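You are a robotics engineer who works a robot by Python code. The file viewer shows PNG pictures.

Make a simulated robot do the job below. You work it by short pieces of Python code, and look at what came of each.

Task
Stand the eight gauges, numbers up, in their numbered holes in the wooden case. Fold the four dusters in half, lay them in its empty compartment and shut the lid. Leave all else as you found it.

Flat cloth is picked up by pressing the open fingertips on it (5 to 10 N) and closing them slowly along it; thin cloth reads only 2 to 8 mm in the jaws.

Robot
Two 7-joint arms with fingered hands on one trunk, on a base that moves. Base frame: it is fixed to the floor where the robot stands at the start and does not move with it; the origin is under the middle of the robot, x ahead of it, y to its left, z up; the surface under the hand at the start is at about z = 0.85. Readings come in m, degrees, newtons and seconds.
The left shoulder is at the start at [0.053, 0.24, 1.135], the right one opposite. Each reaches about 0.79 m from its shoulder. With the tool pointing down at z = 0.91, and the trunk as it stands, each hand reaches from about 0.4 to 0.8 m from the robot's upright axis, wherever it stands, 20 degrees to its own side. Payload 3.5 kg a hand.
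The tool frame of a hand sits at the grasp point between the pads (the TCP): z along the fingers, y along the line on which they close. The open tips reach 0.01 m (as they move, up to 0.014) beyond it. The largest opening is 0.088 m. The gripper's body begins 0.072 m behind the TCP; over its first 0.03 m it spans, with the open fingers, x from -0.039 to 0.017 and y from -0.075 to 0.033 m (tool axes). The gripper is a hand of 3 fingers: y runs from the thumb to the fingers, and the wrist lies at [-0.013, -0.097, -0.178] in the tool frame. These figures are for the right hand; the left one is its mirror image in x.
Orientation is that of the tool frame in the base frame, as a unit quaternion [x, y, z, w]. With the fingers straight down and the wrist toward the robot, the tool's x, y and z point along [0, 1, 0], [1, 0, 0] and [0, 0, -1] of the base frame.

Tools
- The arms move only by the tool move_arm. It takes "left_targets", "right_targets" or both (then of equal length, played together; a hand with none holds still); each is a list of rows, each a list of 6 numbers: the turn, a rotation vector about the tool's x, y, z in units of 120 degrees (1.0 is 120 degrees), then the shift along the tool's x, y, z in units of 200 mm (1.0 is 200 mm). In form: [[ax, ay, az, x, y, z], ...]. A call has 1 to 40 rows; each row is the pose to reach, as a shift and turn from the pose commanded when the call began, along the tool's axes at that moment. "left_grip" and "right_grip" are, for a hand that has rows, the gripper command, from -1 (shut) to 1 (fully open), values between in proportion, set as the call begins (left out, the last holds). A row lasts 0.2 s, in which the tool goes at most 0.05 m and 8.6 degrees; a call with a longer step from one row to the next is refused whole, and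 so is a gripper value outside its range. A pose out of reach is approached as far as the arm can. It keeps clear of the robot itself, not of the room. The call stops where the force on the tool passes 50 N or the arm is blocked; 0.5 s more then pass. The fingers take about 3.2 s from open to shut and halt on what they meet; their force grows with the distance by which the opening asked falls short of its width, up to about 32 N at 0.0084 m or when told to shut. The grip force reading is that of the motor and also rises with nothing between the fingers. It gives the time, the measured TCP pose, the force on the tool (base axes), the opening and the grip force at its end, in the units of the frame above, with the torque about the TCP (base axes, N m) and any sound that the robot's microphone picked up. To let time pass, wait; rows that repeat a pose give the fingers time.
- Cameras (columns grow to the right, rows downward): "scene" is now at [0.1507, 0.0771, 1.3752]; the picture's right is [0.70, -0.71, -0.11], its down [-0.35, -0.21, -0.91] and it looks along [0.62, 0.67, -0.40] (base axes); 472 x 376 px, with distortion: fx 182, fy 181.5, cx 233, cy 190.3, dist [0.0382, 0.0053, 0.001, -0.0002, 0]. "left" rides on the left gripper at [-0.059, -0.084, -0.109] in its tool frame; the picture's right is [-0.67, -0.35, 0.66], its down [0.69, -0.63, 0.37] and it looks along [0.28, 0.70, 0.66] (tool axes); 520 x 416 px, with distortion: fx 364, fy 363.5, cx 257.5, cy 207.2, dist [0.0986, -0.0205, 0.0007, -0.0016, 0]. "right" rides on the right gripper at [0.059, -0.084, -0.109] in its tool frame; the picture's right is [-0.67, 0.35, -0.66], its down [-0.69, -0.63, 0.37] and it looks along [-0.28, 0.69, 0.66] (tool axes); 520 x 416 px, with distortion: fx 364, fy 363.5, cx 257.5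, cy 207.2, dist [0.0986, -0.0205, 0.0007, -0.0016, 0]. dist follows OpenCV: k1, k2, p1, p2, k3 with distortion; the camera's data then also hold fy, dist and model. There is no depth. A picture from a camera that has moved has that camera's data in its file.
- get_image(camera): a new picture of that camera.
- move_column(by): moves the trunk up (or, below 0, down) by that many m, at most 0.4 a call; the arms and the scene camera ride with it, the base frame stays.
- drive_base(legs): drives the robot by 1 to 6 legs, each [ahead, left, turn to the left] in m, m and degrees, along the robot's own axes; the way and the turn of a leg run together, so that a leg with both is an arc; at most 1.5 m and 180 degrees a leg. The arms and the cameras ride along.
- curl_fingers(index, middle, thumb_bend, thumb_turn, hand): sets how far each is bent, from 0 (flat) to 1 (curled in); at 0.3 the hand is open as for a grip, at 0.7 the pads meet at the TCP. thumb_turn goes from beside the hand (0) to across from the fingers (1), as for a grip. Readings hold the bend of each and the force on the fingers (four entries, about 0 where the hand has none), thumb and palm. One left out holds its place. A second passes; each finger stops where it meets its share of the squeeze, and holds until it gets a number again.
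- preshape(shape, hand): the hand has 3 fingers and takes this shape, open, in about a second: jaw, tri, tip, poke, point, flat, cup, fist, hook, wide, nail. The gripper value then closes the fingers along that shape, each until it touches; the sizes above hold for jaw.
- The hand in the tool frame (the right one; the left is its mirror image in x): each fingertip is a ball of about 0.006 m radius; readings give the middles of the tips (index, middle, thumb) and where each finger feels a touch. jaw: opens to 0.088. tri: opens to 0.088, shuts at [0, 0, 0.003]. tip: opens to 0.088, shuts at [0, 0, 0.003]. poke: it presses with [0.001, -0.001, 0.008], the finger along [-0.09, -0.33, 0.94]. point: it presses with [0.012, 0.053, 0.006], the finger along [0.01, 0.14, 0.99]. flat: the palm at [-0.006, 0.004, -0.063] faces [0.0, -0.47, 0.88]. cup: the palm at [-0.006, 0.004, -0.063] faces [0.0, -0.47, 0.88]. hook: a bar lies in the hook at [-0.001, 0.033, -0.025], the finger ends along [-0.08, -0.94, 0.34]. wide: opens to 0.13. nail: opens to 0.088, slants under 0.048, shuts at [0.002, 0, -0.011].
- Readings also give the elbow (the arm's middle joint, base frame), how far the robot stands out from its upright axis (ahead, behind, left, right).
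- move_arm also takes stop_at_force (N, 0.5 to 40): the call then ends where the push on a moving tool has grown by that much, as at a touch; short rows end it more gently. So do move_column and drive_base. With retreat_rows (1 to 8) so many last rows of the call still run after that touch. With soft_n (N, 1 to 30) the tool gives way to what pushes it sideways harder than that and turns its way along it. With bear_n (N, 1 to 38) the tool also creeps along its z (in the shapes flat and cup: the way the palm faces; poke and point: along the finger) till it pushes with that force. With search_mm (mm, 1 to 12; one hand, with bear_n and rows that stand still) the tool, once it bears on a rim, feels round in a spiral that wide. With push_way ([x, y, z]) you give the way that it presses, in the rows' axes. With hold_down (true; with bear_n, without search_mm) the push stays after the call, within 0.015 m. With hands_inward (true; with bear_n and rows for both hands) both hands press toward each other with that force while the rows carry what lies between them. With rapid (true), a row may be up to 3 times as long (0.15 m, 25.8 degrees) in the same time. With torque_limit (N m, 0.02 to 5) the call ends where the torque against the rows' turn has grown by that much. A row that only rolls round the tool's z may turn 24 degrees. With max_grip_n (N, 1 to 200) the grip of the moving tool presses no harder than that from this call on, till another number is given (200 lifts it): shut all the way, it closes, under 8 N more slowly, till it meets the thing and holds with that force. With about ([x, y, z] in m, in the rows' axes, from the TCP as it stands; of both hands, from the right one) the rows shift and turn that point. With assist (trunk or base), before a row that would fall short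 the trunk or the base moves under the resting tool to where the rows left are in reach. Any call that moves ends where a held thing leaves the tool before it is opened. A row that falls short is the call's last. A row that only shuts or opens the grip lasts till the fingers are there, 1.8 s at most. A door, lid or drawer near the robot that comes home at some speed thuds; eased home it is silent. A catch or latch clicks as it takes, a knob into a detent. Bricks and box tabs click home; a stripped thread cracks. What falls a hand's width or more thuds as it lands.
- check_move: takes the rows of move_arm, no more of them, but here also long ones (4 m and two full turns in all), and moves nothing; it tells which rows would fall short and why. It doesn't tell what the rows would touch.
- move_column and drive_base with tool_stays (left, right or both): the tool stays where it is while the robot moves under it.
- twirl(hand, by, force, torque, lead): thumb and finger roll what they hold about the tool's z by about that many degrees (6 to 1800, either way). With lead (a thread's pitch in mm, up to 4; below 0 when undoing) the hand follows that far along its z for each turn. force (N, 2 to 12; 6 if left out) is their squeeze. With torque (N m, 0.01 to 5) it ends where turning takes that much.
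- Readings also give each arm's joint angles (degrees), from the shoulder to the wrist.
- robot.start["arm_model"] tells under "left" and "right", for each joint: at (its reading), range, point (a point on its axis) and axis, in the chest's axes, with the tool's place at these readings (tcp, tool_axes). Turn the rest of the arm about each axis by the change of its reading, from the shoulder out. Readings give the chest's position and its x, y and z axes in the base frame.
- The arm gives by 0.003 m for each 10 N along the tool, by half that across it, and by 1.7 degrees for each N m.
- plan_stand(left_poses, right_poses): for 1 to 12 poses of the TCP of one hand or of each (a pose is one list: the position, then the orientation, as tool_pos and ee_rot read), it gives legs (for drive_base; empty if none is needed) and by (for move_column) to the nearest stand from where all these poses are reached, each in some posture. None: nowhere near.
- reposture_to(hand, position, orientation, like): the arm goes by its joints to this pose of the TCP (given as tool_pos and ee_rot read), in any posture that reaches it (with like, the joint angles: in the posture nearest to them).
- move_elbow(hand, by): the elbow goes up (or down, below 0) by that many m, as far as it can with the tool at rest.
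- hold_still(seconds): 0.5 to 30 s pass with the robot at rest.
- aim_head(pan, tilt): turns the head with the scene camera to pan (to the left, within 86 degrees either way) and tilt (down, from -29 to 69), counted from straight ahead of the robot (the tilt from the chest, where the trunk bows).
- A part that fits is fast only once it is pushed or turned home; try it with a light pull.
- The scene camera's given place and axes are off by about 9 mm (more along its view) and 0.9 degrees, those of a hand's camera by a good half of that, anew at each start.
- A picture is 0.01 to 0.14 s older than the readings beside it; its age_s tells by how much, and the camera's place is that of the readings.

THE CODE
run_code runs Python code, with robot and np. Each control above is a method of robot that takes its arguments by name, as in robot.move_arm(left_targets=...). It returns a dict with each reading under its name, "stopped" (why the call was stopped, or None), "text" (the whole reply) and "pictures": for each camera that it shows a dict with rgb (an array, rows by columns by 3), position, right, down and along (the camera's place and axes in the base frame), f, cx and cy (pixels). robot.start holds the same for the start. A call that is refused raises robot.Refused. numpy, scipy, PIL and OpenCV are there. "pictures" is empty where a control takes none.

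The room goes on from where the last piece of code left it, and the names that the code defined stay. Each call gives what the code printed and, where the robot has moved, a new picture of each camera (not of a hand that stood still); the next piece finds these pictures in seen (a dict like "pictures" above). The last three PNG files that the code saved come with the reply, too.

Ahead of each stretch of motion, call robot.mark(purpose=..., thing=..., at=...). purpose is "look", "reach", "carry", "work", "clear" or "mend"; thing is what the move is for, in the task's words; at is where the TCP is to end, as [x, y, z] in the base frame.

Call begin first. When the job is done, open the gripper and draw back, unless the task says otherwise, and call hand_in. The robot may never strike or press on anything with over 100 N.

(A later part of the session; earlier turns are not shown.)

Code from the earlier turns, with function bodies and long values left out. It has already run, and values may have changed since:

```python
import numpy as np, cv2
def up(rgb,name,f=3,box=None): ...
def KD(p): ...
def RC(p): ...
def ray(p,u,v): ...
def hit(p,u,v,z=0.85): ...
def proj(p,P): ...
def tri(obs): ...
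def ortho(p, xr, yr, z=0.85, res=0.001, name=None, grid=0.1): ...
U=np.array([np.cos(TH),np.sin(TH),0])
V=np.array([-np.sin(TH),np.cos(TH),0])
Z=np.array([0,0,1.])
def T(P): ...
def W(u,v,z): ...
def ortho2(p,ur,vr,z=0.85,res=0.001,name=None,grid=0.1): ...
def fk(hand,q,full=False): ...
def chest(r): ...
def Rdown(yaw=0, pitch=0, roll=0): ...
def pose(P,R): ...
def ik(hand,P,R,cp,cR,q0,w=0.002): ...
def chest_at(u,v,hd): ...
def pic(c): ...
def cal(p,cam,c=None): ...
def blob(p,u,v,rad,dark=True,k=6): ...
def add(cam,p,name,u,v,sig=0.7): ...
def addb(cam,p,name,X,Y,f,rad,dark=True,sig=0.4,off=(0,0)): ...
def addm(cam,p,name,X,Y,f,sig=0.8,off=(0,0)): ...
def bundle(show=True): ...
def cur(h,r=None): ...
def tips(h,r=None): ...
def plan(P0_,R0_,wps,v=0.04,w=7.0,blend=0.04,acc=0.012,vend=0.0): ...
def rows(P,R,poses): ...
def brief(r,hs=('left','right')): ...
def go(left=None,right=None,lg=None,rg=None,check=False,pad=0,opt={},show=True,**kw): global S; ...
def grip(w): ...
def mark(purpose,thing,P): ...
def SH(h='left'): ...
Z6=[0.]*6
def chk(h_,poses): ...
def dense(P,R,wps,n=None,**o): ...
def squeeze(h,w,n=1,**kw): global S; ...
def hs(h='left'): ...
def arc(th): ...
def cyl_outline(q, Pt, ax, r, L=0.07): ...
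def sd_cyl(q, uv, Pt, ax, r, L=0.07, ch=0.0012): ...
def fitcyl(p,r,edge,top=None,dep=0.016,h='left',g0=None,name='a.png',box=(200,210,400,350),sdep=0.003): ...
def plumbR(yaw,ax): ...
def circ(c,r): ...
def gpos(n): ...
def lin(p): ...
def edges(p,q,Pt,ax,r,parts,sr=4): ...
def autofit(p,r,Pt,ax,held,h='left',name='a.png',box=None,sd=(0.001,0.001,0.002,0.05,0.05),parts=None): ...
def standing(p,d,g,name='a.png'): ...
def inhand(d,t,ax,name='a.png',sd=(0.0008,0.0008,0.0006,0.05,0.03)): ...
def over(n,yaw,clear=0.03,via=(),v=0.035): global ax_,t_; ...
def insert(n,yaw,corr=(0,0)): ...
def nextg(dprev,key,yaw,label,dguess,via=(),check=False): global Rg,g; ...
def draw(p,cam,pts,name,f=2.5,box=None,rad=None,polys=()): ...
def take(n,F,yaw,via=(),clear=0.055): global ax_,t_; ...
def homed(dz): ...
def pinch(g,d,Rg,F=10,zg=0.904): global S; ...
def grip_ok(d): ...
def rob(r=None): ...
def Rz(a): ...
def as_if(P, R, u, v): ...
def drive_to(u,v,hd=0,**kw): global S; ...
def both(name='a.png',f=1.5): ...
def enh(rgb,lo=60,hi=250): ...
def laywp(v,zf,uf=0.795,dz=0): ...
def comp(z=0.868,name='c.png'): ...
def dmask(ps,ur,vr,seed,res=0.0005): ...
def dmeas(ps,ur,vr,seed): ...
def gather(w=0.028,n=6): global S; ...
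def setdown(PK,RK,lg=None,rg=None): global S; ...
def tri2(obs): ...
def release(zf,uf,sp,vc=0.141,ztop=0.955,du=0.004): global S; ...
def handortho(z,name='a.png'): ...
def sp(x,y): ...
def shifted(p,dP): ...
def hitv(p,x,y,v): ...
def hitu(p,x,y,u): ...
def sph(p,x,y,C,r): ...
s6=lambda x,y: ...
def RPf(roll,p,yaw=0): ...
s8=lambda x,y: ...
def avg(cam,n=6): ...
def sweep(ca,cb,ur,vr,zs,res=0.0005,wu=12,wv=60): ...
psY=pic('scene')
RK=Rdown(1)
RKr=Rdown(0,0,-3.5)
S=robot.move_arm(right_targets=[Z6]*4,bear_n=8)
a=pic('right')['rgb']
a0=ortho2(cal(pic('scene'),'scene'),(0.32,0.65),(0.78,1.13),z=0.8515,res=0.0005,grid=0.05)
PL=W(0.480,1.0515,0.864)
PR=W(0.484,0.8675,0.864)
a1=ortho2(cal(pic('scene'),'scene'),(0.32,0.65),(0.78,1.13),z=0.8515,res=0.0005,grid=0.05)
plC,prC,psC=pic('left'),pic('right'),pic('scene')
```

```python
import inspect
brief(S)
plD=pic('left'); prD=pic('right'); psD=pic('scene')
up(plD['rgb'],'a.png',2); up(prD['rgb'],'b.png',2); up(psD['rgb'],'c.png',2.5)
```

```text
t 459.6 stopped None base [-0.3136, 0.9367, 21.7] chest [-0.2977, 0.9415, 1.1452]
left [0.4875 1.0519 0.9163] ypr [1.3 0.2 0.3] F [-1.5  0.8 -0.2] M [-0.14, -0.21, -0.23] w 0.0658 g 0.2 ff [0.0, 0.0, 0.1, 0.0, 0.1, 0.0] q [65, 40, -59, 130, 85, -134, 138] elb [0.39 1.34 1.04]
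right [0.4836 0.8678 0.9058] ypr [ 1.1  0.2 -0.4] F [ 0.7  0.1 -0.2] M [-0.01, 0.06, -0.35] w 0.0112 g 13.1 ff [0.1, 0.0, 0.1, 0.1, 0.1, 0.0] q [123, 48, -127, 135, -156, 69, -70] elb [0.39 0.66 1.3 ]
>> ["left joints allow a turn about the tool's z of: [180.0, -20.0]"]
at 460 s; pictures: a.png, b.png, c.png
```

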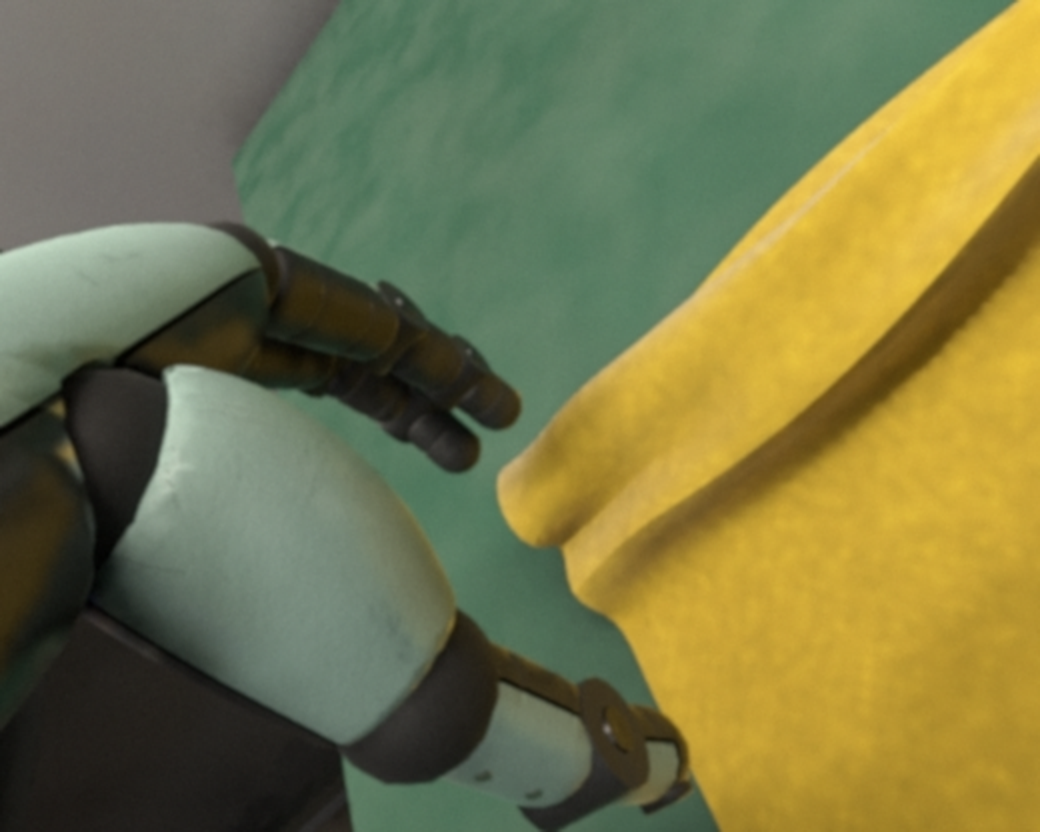

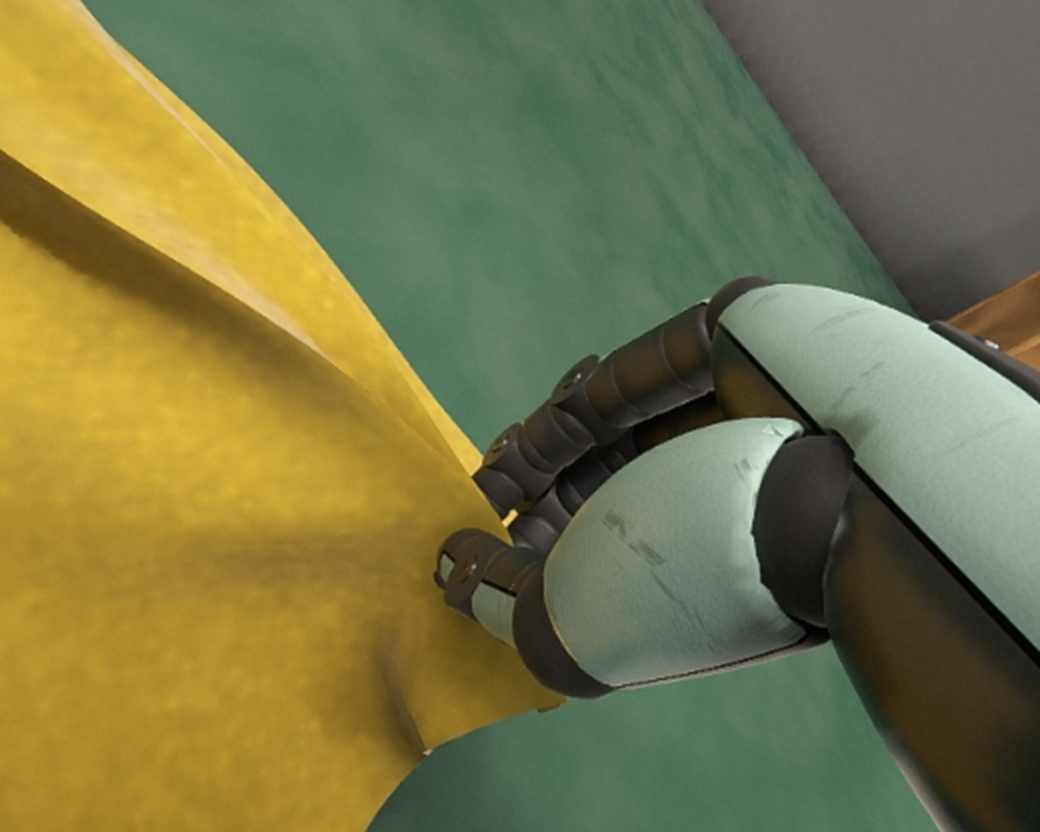

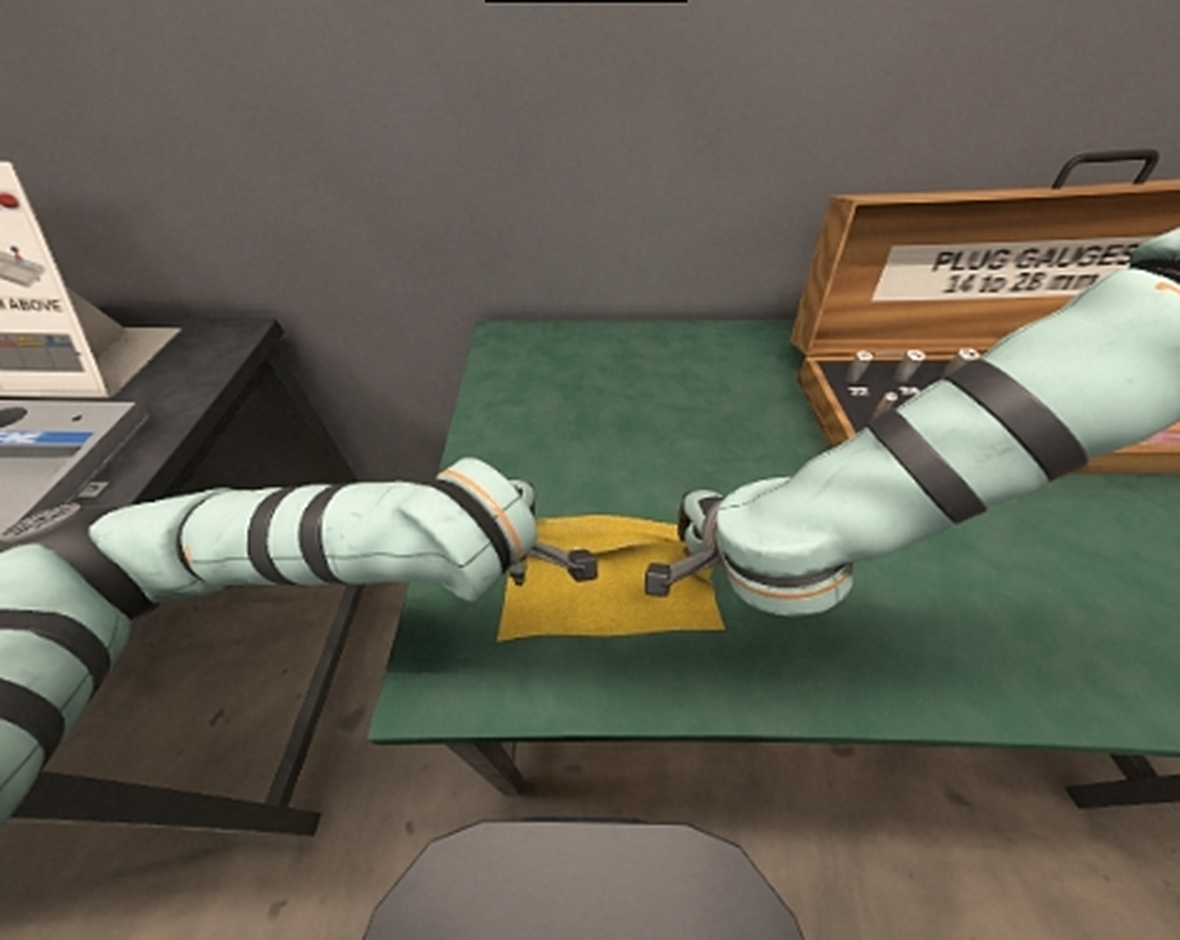

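```python
pl=cal(plD,'left'); pr=cal(prD,'right'); ps=cal(psD,'scene')
print('cam',T(pl['position']),T(pr['position']),T(ps['position']))
up(plD['rgb'],'a.png',6,(220,180,400,360))
for x,y in [(360,414),(345,382),(322,335),(312,314)]:
    print((x,y),np.round(T(hit(pl,x,y,0.8515)),4))
for nm,(x,y) in dict(foot=(305,308),fl=(287,296),fl2=(283,283),val=(281,273),r1=(265,272),r2=(254,262),r3=(249,243),r4=(253,233)).items():
    print(nm,[np.round(T(hitv(pl,x,y,v)),3).tolist() for v in (1.072,1.078,1.084)])
a=ortho2(ps,(0.36,0.62),(0.8,1.12),z=0.8515,res=0.0004,grid=0.02,name='b.png')
up(psD['rgb'],'c.png',9,(190,190,300,270))
```

```text
cam [0.40987011 0.99619997 1.01758532] [0.40311158 0.92402174 1.01919984] [0.22761404 0.98383396 1.34360227]
(360, 414) [0.4491 1.0752 0.8515]
(345, 382) [0.4622 1.0747 0.8515]
(322, 335) [0.4854 1.0742 0.8515]
(312, 314) [0.4973 1.0739 0.8515]
foot [[0.498, 1.072, 0.86], [0.505, 1.078, 0.847], [0.512, 1.084, 0.835]]
fl [[0.502, 1.072, 0.872], [0.51, 1.078, 0.86], [0.517, 1.084, 0.849]]
fl2 [[0.511, 1.072, 0.87], [0.519, 1.078, 0.858], [0.527, 1.084, 0.846]]
val [[0.519, 1.072, 0.867], [0.527, 1.078, 0.855], [0.536, 1.084, 0.843]]
r1 [[0.514, 1.072, 0.882], [0.523, 1.078, 0.872], [0.531, 1.084, 0.861]]
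r2 [[0.519, 1.072, 0.889], [0.528, 1.078, 0.878], [0.536, 1.084, 0.868]]
r3 [[0.534, 1.072, 0.885], [0.543, 1.078, 0.875], [0.553, 1.084, 0.865]]
r4 [[0.545, 1.072, 0.877], [0.556, 1.078, 0.865], [0.567, 1.084, 0.854]]
at 460 s; pictures: a.png, b.png, c.png
```

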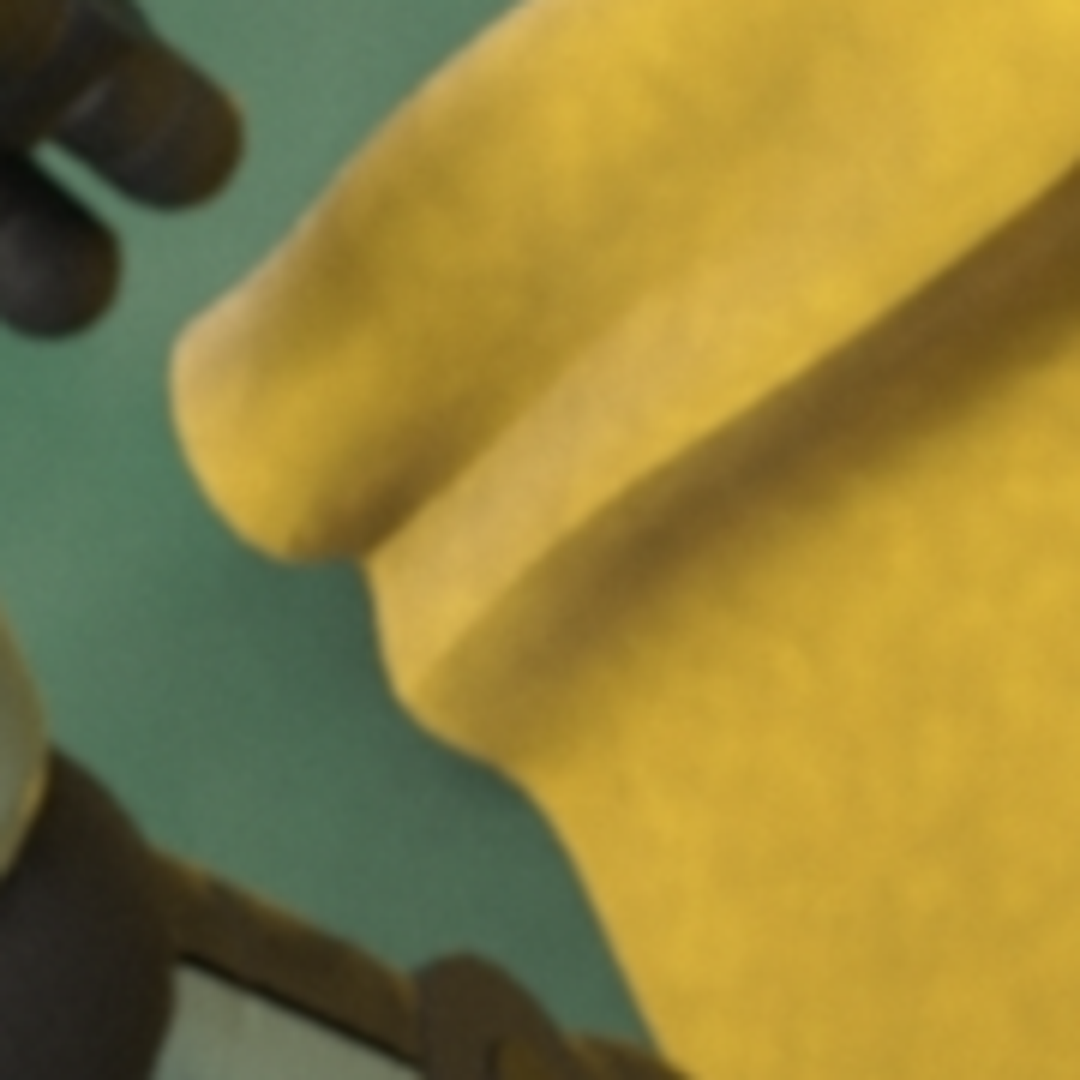

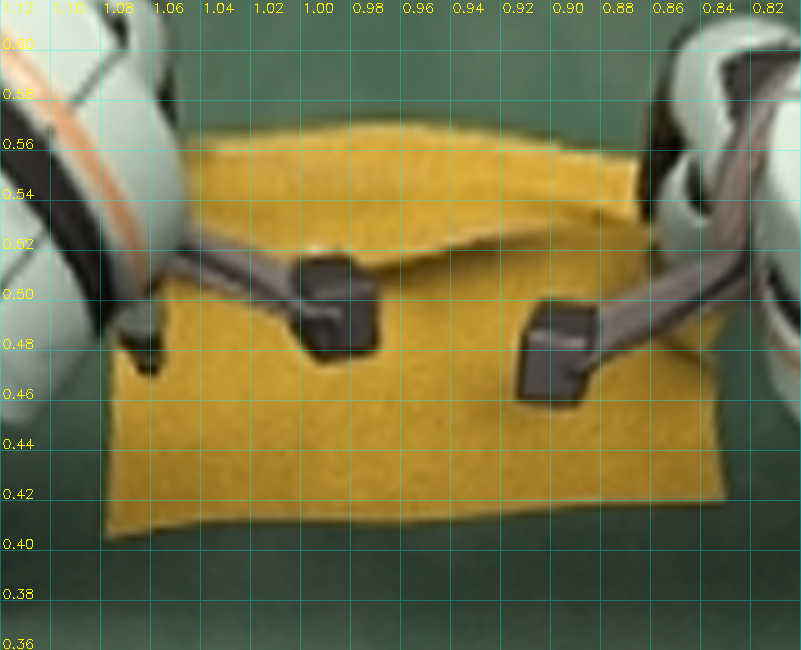

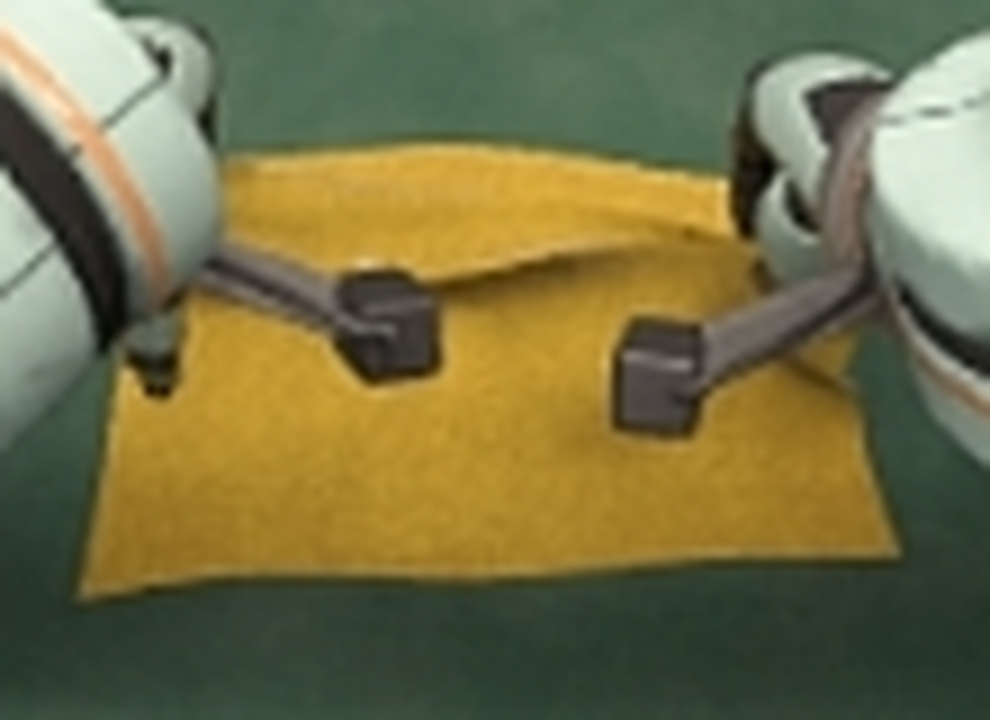

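```python
import linecache
ks=[k for k in linecache.cache if 'piece' in k or '<' in k or 'code' in k]
print(len(ks), ks[:3], ks[-3:])
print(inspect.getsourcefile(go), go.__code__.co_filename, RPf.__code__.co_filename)
```

```text
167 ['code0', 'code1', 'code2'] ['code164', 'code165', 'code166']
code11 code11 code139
at 460 s; pictures: none, as the robot has not moved
```

```python
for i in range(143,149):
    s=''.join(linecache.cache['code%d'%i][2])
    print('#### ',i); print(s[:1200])
_=ortho2(cal(psY,'scene'),(0.32,0.65),(0.78,1.13),z=0.8515,res=0.0005,grid=0.02,name='a.png')
```

```text
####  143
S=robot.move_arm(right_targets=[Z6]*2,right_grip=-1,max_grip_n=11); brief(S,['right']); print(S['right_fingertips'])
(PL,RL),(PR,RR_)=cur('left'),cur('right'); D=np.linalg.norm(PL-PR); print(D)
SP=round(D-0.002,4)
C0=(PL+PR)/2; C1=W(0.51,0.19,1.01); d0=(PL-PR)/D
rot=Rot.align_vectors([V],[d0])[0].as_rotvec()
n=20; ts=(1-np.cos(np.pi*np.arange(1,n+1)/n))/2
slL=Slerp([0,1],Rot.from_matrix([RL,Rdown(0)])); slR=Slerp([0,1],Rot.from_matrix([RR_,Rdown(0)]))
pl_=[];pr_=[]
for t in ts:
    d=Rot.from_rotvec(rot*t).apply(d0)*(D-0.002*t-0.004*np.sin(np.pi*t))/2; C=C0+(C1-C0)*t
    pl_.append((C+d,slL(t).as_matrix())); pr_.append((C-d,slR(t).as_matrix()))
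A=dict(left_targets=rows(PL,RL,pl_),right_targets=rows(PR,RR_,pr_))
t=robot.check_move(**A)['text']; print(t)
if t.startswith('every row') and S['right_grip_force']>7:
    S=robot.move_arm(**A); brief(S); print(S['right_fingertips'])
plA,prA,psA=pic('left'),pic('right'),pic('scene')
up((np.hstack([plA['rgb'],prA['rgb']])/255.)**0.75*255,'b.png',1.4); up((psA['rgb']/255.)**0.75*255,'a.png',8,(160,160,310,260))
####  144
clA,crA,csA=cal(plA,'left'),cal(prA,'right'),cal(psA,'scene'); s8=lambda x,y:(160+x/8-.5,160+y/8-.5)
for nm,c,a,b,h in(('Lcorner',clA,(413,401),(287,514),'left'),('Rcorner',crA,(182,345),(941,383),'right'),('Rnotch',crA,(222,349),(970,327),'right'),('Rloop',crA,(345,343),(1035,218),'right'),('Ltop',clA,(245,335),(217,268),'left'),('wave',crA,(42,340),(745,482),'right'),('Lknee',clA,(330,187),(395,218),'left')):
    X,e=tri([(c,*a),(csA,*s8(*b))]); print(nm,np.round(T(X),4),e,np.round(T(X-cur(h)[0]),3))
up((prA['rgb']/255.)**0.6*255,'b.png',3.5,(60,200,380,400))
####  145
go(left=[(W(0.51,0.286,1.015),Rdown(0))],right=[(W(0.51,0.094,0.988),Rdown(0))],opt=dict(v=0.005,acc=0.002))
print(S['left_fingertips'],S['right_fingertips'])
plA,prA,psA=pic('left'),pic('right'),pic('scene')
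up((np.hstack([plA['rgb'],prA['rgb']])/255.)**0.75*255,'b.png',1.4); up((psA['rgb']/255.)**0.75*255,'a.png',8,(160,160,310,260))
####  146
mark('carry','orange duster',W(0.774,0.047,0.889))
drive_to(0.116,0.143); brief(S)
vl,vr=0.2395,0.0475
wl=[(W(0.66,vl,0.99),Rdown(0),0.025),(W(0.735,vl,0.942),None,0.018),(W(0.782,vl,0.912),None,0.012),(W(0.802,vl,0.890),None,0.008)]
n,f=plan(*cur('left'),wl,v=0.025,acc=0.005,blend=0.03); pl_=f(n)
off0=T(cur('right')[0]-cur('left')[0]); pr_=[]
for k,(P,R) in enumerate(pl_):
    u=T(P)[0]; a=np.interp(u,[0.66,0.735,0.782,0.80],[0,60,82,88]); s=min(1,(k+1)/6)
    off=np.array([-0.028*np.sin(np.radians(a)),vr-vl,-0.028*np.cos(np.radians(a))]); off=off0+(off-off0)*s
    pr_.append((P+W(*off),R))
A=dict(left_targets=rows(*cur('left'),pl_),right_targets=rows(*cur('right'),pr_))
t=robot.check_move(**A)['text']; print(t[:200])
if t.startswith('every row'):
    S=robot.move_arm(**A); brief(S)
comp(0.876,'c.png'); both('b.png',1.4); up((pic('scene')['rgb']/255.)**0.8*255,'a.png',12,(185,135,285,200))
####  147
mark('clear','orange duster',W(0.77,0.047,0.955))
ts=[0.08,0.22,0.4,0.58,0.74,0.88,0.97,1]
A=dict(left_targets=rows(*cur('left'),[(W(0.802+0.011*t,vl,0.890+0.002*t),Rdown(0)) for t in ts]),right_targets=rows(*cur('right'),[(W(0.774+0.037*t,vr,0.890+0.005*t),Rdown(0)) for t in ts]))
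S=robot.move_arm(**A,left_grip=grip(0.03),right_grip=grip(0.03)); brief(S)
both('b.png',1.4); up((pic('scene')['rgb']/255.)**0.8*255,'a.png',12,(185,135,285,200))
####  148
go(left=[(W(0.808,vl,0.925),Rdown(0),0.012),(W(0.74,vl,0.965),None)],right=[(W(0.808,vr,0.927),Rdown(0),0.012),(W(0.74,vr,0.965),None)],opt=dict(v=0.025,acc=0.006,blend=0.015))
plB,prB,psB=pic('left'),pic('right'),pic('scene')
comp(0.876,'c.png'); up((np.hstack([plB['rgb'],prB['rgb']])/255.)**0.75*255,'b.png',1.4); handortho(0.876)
at 460 s; pictures: a.png
```

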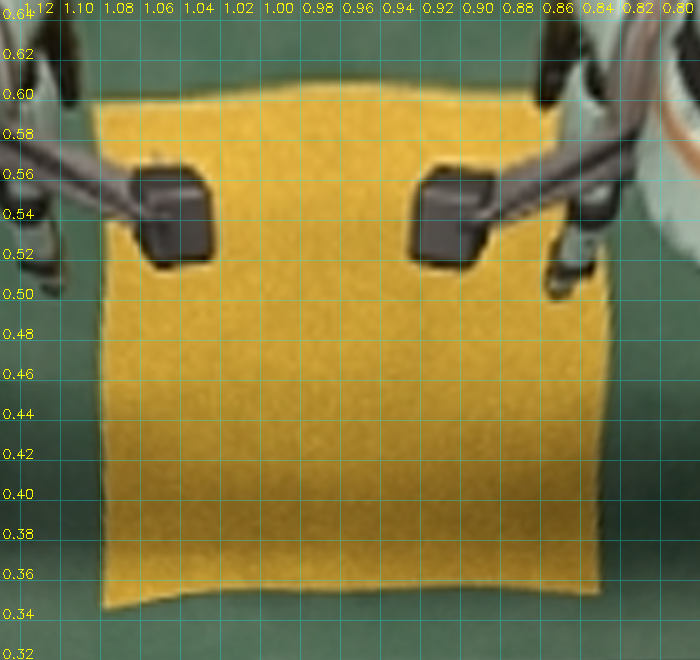

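```python
for R_ in (Rdown(1),Rdown(1,-3),Rdown(1,0,-8)):
    print(chk('left',plan(*cur('left'),[(W(0.463,1.05,0.895),R_),(W(0.462,1.05,0.860),R_),(W(0.42,1.05,0.860),R_)])[1](14))[:250])
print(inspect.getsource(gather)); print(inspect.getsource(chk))
print([ (j['range']) for j in robot.start['arm_model']['left']['joints']] if 'joints' in robot.start['arm_model']['left'] else robot.start['arm_model']['left'])
print(S['left_fingertips'])
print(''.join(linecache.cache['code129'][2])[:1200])
```

```text
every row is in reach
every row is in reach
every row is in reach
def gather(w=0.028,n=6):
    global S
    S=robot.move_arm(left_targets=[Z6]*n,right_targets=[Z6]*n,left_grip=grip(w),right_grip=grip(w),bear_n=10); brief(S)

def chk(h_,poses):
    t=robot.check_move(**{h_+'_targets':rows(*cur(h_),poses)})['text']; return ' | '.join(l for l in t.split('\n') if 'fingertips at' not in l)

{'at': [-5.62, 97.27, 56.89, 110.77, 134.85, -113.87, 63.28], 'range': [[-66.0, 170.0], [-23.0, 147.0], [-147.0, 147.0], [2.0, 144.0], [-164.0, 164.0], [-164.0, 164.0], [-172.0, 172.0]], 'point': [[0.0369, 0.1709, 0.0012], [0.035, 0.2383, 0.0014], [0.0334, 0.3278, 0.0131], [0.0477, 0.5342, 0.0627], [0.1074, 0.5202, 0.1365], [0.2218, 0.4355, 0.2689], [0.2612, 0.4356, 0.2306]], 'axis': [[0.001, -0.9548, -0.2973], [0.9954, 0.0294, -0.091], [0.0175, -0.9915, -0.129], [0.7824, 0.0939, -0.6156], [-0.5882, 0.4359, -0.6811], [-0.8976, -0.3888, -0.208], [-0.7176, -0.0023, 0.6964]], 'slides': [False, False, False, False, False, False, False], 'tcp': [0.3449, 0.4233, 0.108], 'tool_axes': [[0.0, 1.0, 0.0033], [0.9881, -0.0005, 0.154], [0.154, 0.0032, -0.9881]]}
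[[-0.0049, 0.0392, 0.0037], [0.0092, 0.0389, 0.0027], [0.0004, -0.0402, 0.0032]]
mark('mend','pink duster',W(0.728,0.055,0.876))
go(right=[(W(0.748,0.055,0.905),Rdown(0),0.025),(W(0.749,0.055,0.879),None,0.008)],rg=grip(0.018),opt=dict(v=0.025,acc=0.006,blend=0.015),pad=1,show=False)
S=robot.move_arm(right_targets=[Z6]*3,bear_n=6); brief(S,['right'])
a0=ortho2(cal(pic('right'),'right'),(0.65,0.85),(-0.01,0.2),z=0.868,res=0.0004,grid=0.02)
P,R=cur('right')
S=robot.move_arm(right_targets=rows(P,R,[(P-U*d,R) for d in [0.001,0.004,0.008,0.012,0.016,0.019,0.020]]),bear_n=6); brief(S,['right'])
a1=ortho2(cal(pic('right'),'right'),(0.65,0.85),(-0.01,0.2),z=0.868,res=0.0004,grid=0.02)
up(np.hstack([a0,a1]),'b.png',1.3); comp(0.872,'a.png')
at 460 s; pictures: scene
```

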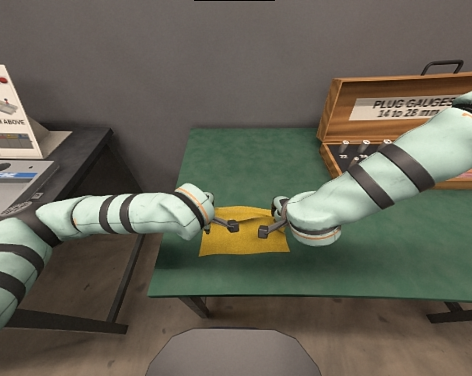

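```python
mark('mend','yellow duster',W(0.421,1.047,0.861))
go(left=[(W(0.463,1.048,0.895),RK,0.02),(W(0.462,1.047,0.8635),RK,0.009)],lg=grip(0.034),opt=dict(v=0.02,acc=0.006,blend=0.012),show=False)
S=robot.move_arm(left_targets=[Z6]*3,bear_n=5); brief(S,['left'])
P,R=cur('left')
S=robot.move_arm(left_targets=rows(P,R,[(P-U*d,R) for d in [0.002,0.007,0.014,0.021,0.028,0.034,0.039,0.041]]),bear_n=5); brief(S)
plD=pic('left'); prD=pic('right'); psD=pic('scene')
up(np.hstack([plD['rgb'],prD['rgb']]),'b.png',1.4); _=ortho2(cal(psD,'scene'),(0.32,0.62),(0.8,1.12),z=0.8515,res=0.0004,grid=0.02,name='a.png')
```

```text
t 462.3 stopped None base [-0.3136, 0.9367, 21.7] chest [-0.2978, 0.9415, 1.1452]
left [0.4625 1.0468 0.8615] ypr [ 0.8  0.1 -0.2] F [-1.   1.3  1.3] M [-0.19, -0.04, 0.05] w 0.0341 g 0.0 ff [0.0, 0.1, 0.0, 0.0, 0.0, 0.0] q [58, 38, -66, 131, 71, -130, 136] elb [0.37 1.34 1.  ]
>> ["left joints allow a turn about the tool's z of: [270.0, -10.0]"]
t 464.5 stopped None base [-0.3136, 0.9367, 21.7] chest [-0.298, 0.9412, 1.1453]
left [0.4222 1.0465 0.8609] ypr [ 0.7 -0.3 -0. ] F [2.6 0.9 8.1] M [0.09, 0.14, -0.26] w 0.0356 g 0.2 ff [0.0, 0.0, 0.1, 0.0, 0.0, 0.0] q [56, 37, -69, 137, 76, -142, 149] elb [0.37 1.34 0.99]
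right [0.4834 0.8677 0.9058] ypr [ 1.1  0.2 -0.3] F [ 1.6 -0.6 -0.3] M [0.14, 0.23, -0.22] w 0.0112 g 13.5 ff [0.0, 0.1, 0.0, 0.0, 0.1, 0.0] q [123, 48, -127, 135, -156, 69, -70] elb [0.39 0.66 1.3 ]
>> ["left joints allow a turn about the tool's z of: [250.0, 0.0]"]
at 465 s; pictures: scene, left, b.png, a.png
```

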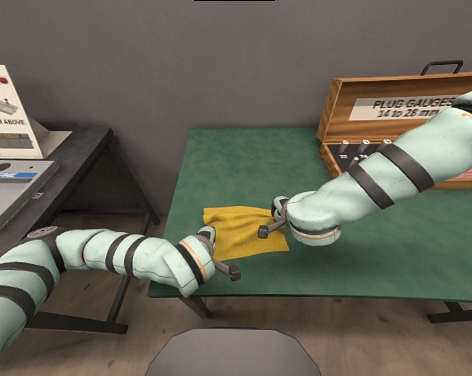

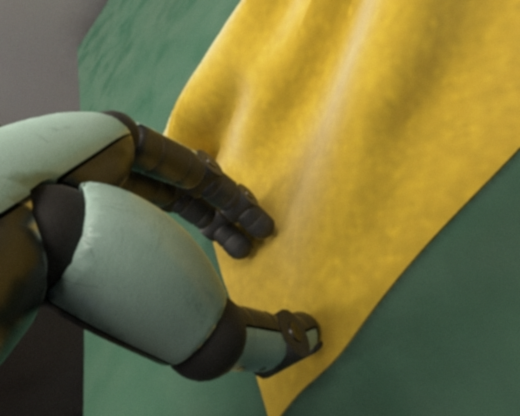

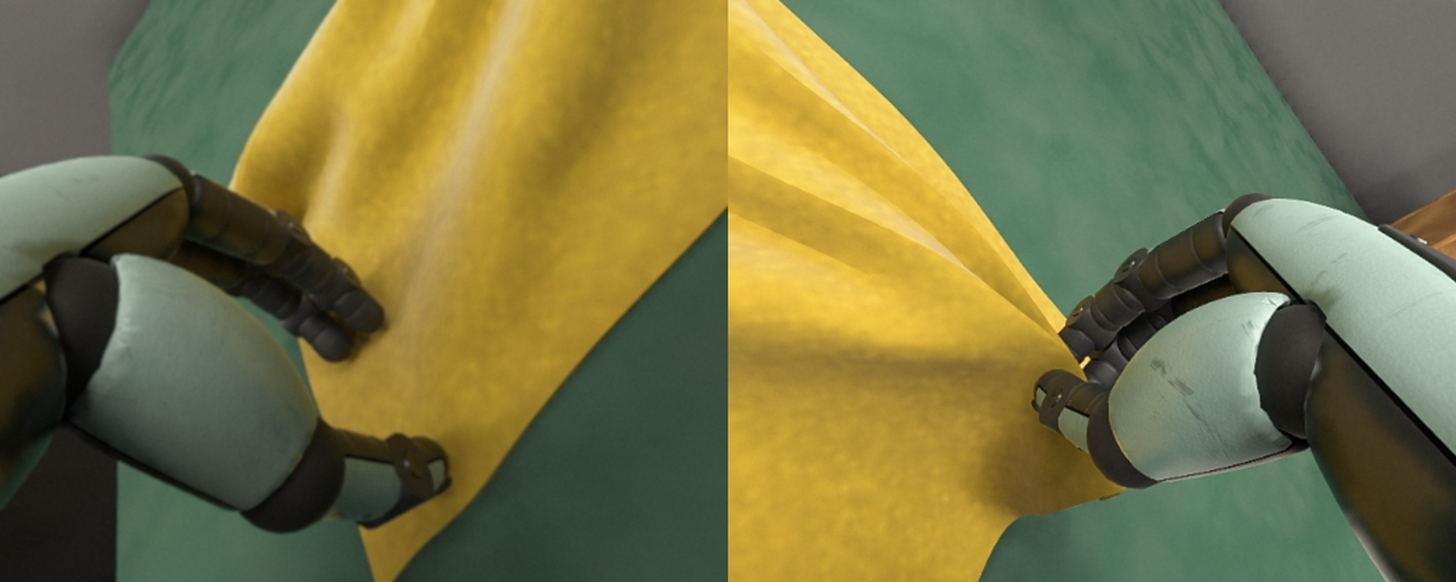

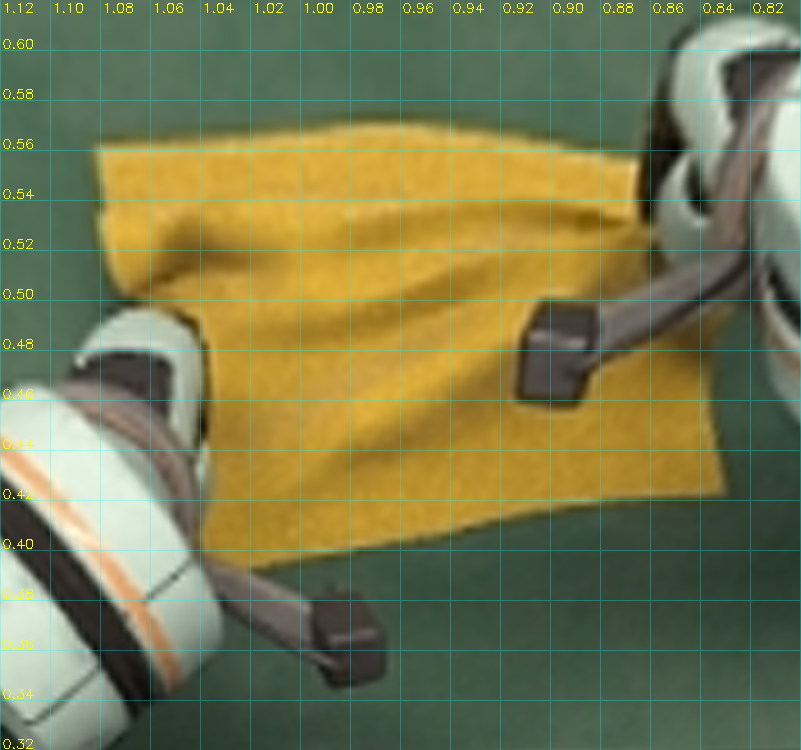

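```python
pl=cal(plD,'left'); pr=cal(prD,'right'); ps=cal(psD,'scene')
_=ortho2(pl,(0.36,0.60),(0.92,1.10),z=0.8515,res=0.00025,grid=0.02,name='a.png')
up((plD['rgb']/255.)**0.9*255,'b.png',4,(130,0,400,280))
up(psD['rgb'],'c.png',14,(195,195,265,265))
for x,y in [(280,414),(305,385),(335,360),(360,325),(268,414),(258,378),(228,292),(215,252),(217,158),(167,130),(178,100),(210,50),(240,3)]:
    print((x,y),np.round(T(hit(pl,x,y,0.8515)),4))
```

```text
(280, 414) [0.3834 1.0694 0.8515]
(305, 385) [0.3858 1.0564 0.8515]
(335, 360) [0.3862 1.0428 0.8515]
(360, 325) [0.39   1.0297 0.8515]
(268, 414) [0.3857 1.074  0.8515]
(258, 378) [0.3974 1.0732 0.8515]
(228, 292) [0.4361 1.0735 0.8515]
(215, 252) [0.4599 1.0731 0.8515]
(217, 158) [0.5138 1.0501 0.8515]
(167, 130) [0.5862 1.0771 0.8515]
(178, 100) [0.6036 1.0586 0.8515]
(210, 50) [0.6135 1.0174 0.8515]
(240, 3) [0.6216 0.9807 0.8515]
at 465 s; pictures: a.png, b.png, c.png
```

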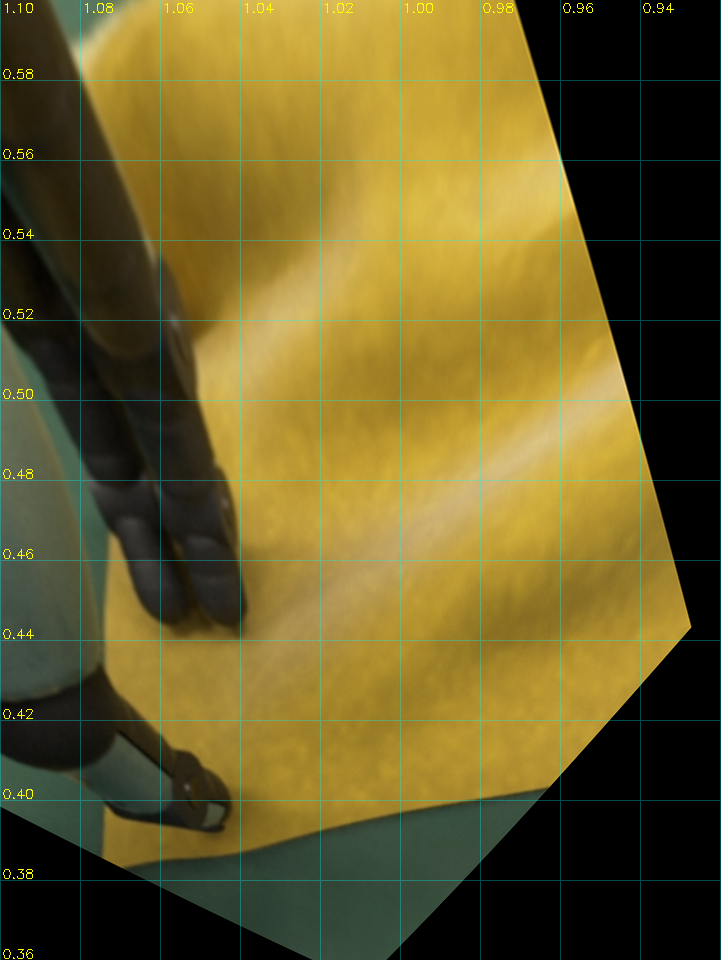

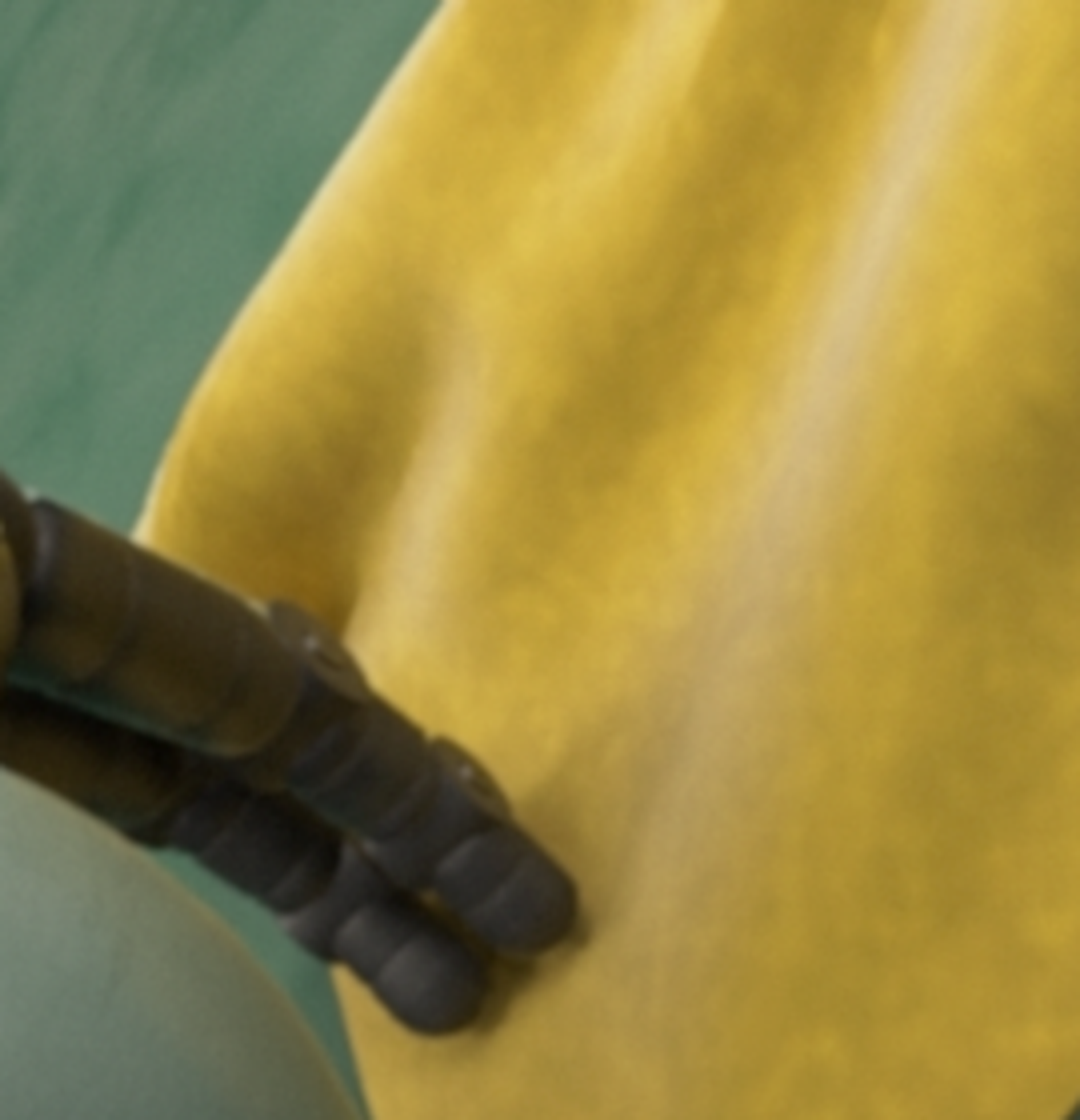

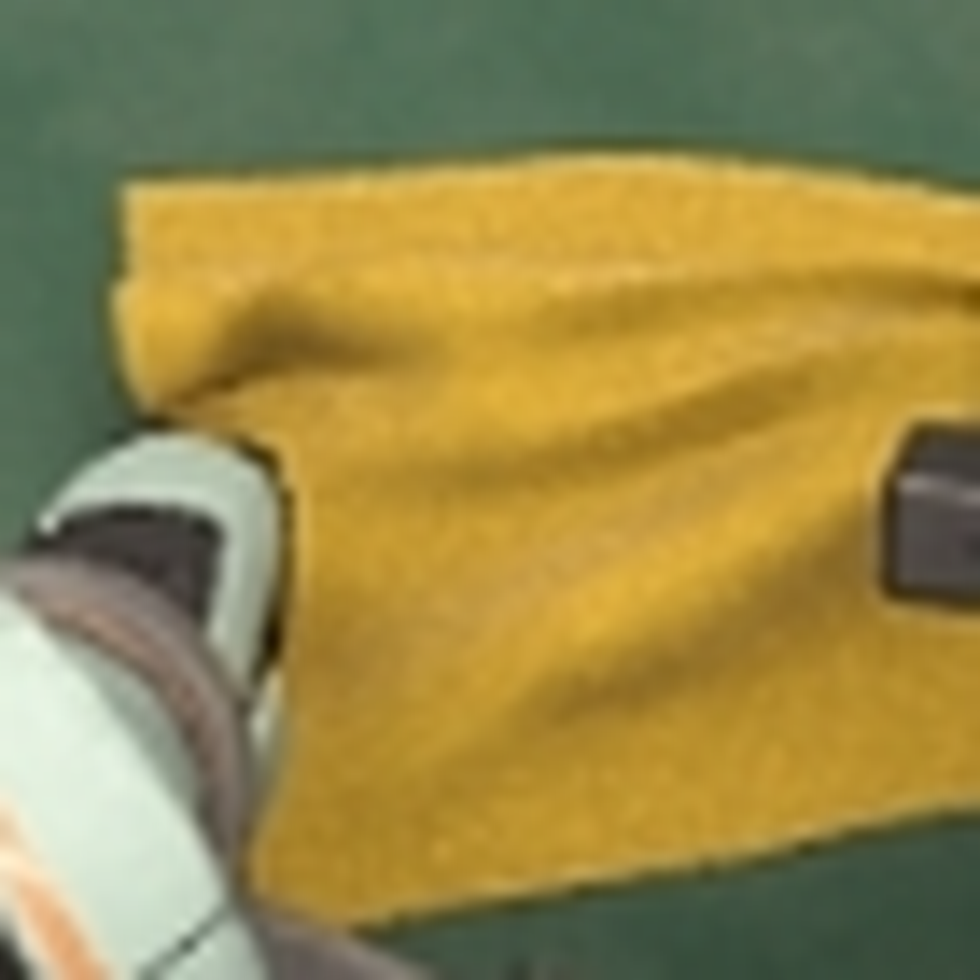

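```python
P,R=cur('left')
st=[(P-U*d-V*d*0.12,R) for d in [0.002,0.007,0.014,0.021,0.027,0.031,0.033]]
t=chk('left',st); print(t[:300])
if t.startswith('every'):
    S=robot.move_arm(left_targets=rows(P,R,st),bear_n=6); brief(S)
    plD=pic('left'); prD=pic('right'); psD=pic('scene')
    up(np.hstack([plD['rgb'],prD['rgb']]),'b.png',1.4); _=ortho2(cal(psD,'scene'),(0.32,0.62),(0.8,1.12),z=0.8515,res=0.0004,grid=0.02,name='a.png')
    up(psD['rgb'],'c.png',12,(195,195,275,275))
```

```text
every row is in reach
t 466.5 stopped None base [-0.3136, 0.9367, 21.7] chest [-0.2981, 0.9415, 1.1453]
left [0.3902 1.0434 0.8604] ypr [ 0.8 -0.4  0.2] F [4.3 1.9 9.3] M [0.23, -0.06, -0.06] w 0.0372 g 0.1 ff [0.0, 0.0, 0.1, 0.1, 0.0, 0.1] q [57, 34, -74, 141, 84, -154, 164] elb [0.37 1.32 0.98]
right [0.4835 0.8679 0.9057] ypr [ 1.1  0.2 -0.4] F [ 0.5  0.1 -0.7] M [0.03, 0.03, -0.22] w 0.0112 g 13.3 ff [0.1, 0.1, 0.0, 0.0, 0.0, 0.0] q [123, 48, -127, 135, -156, 69, -70] elb [0.39 0.66 1.3 ]
>> ["left joints allow a turn about the tool's z of: [0.0, 0.0]"]
at 467 s; pictures: scene, left, b.png, a.png, c.png
```

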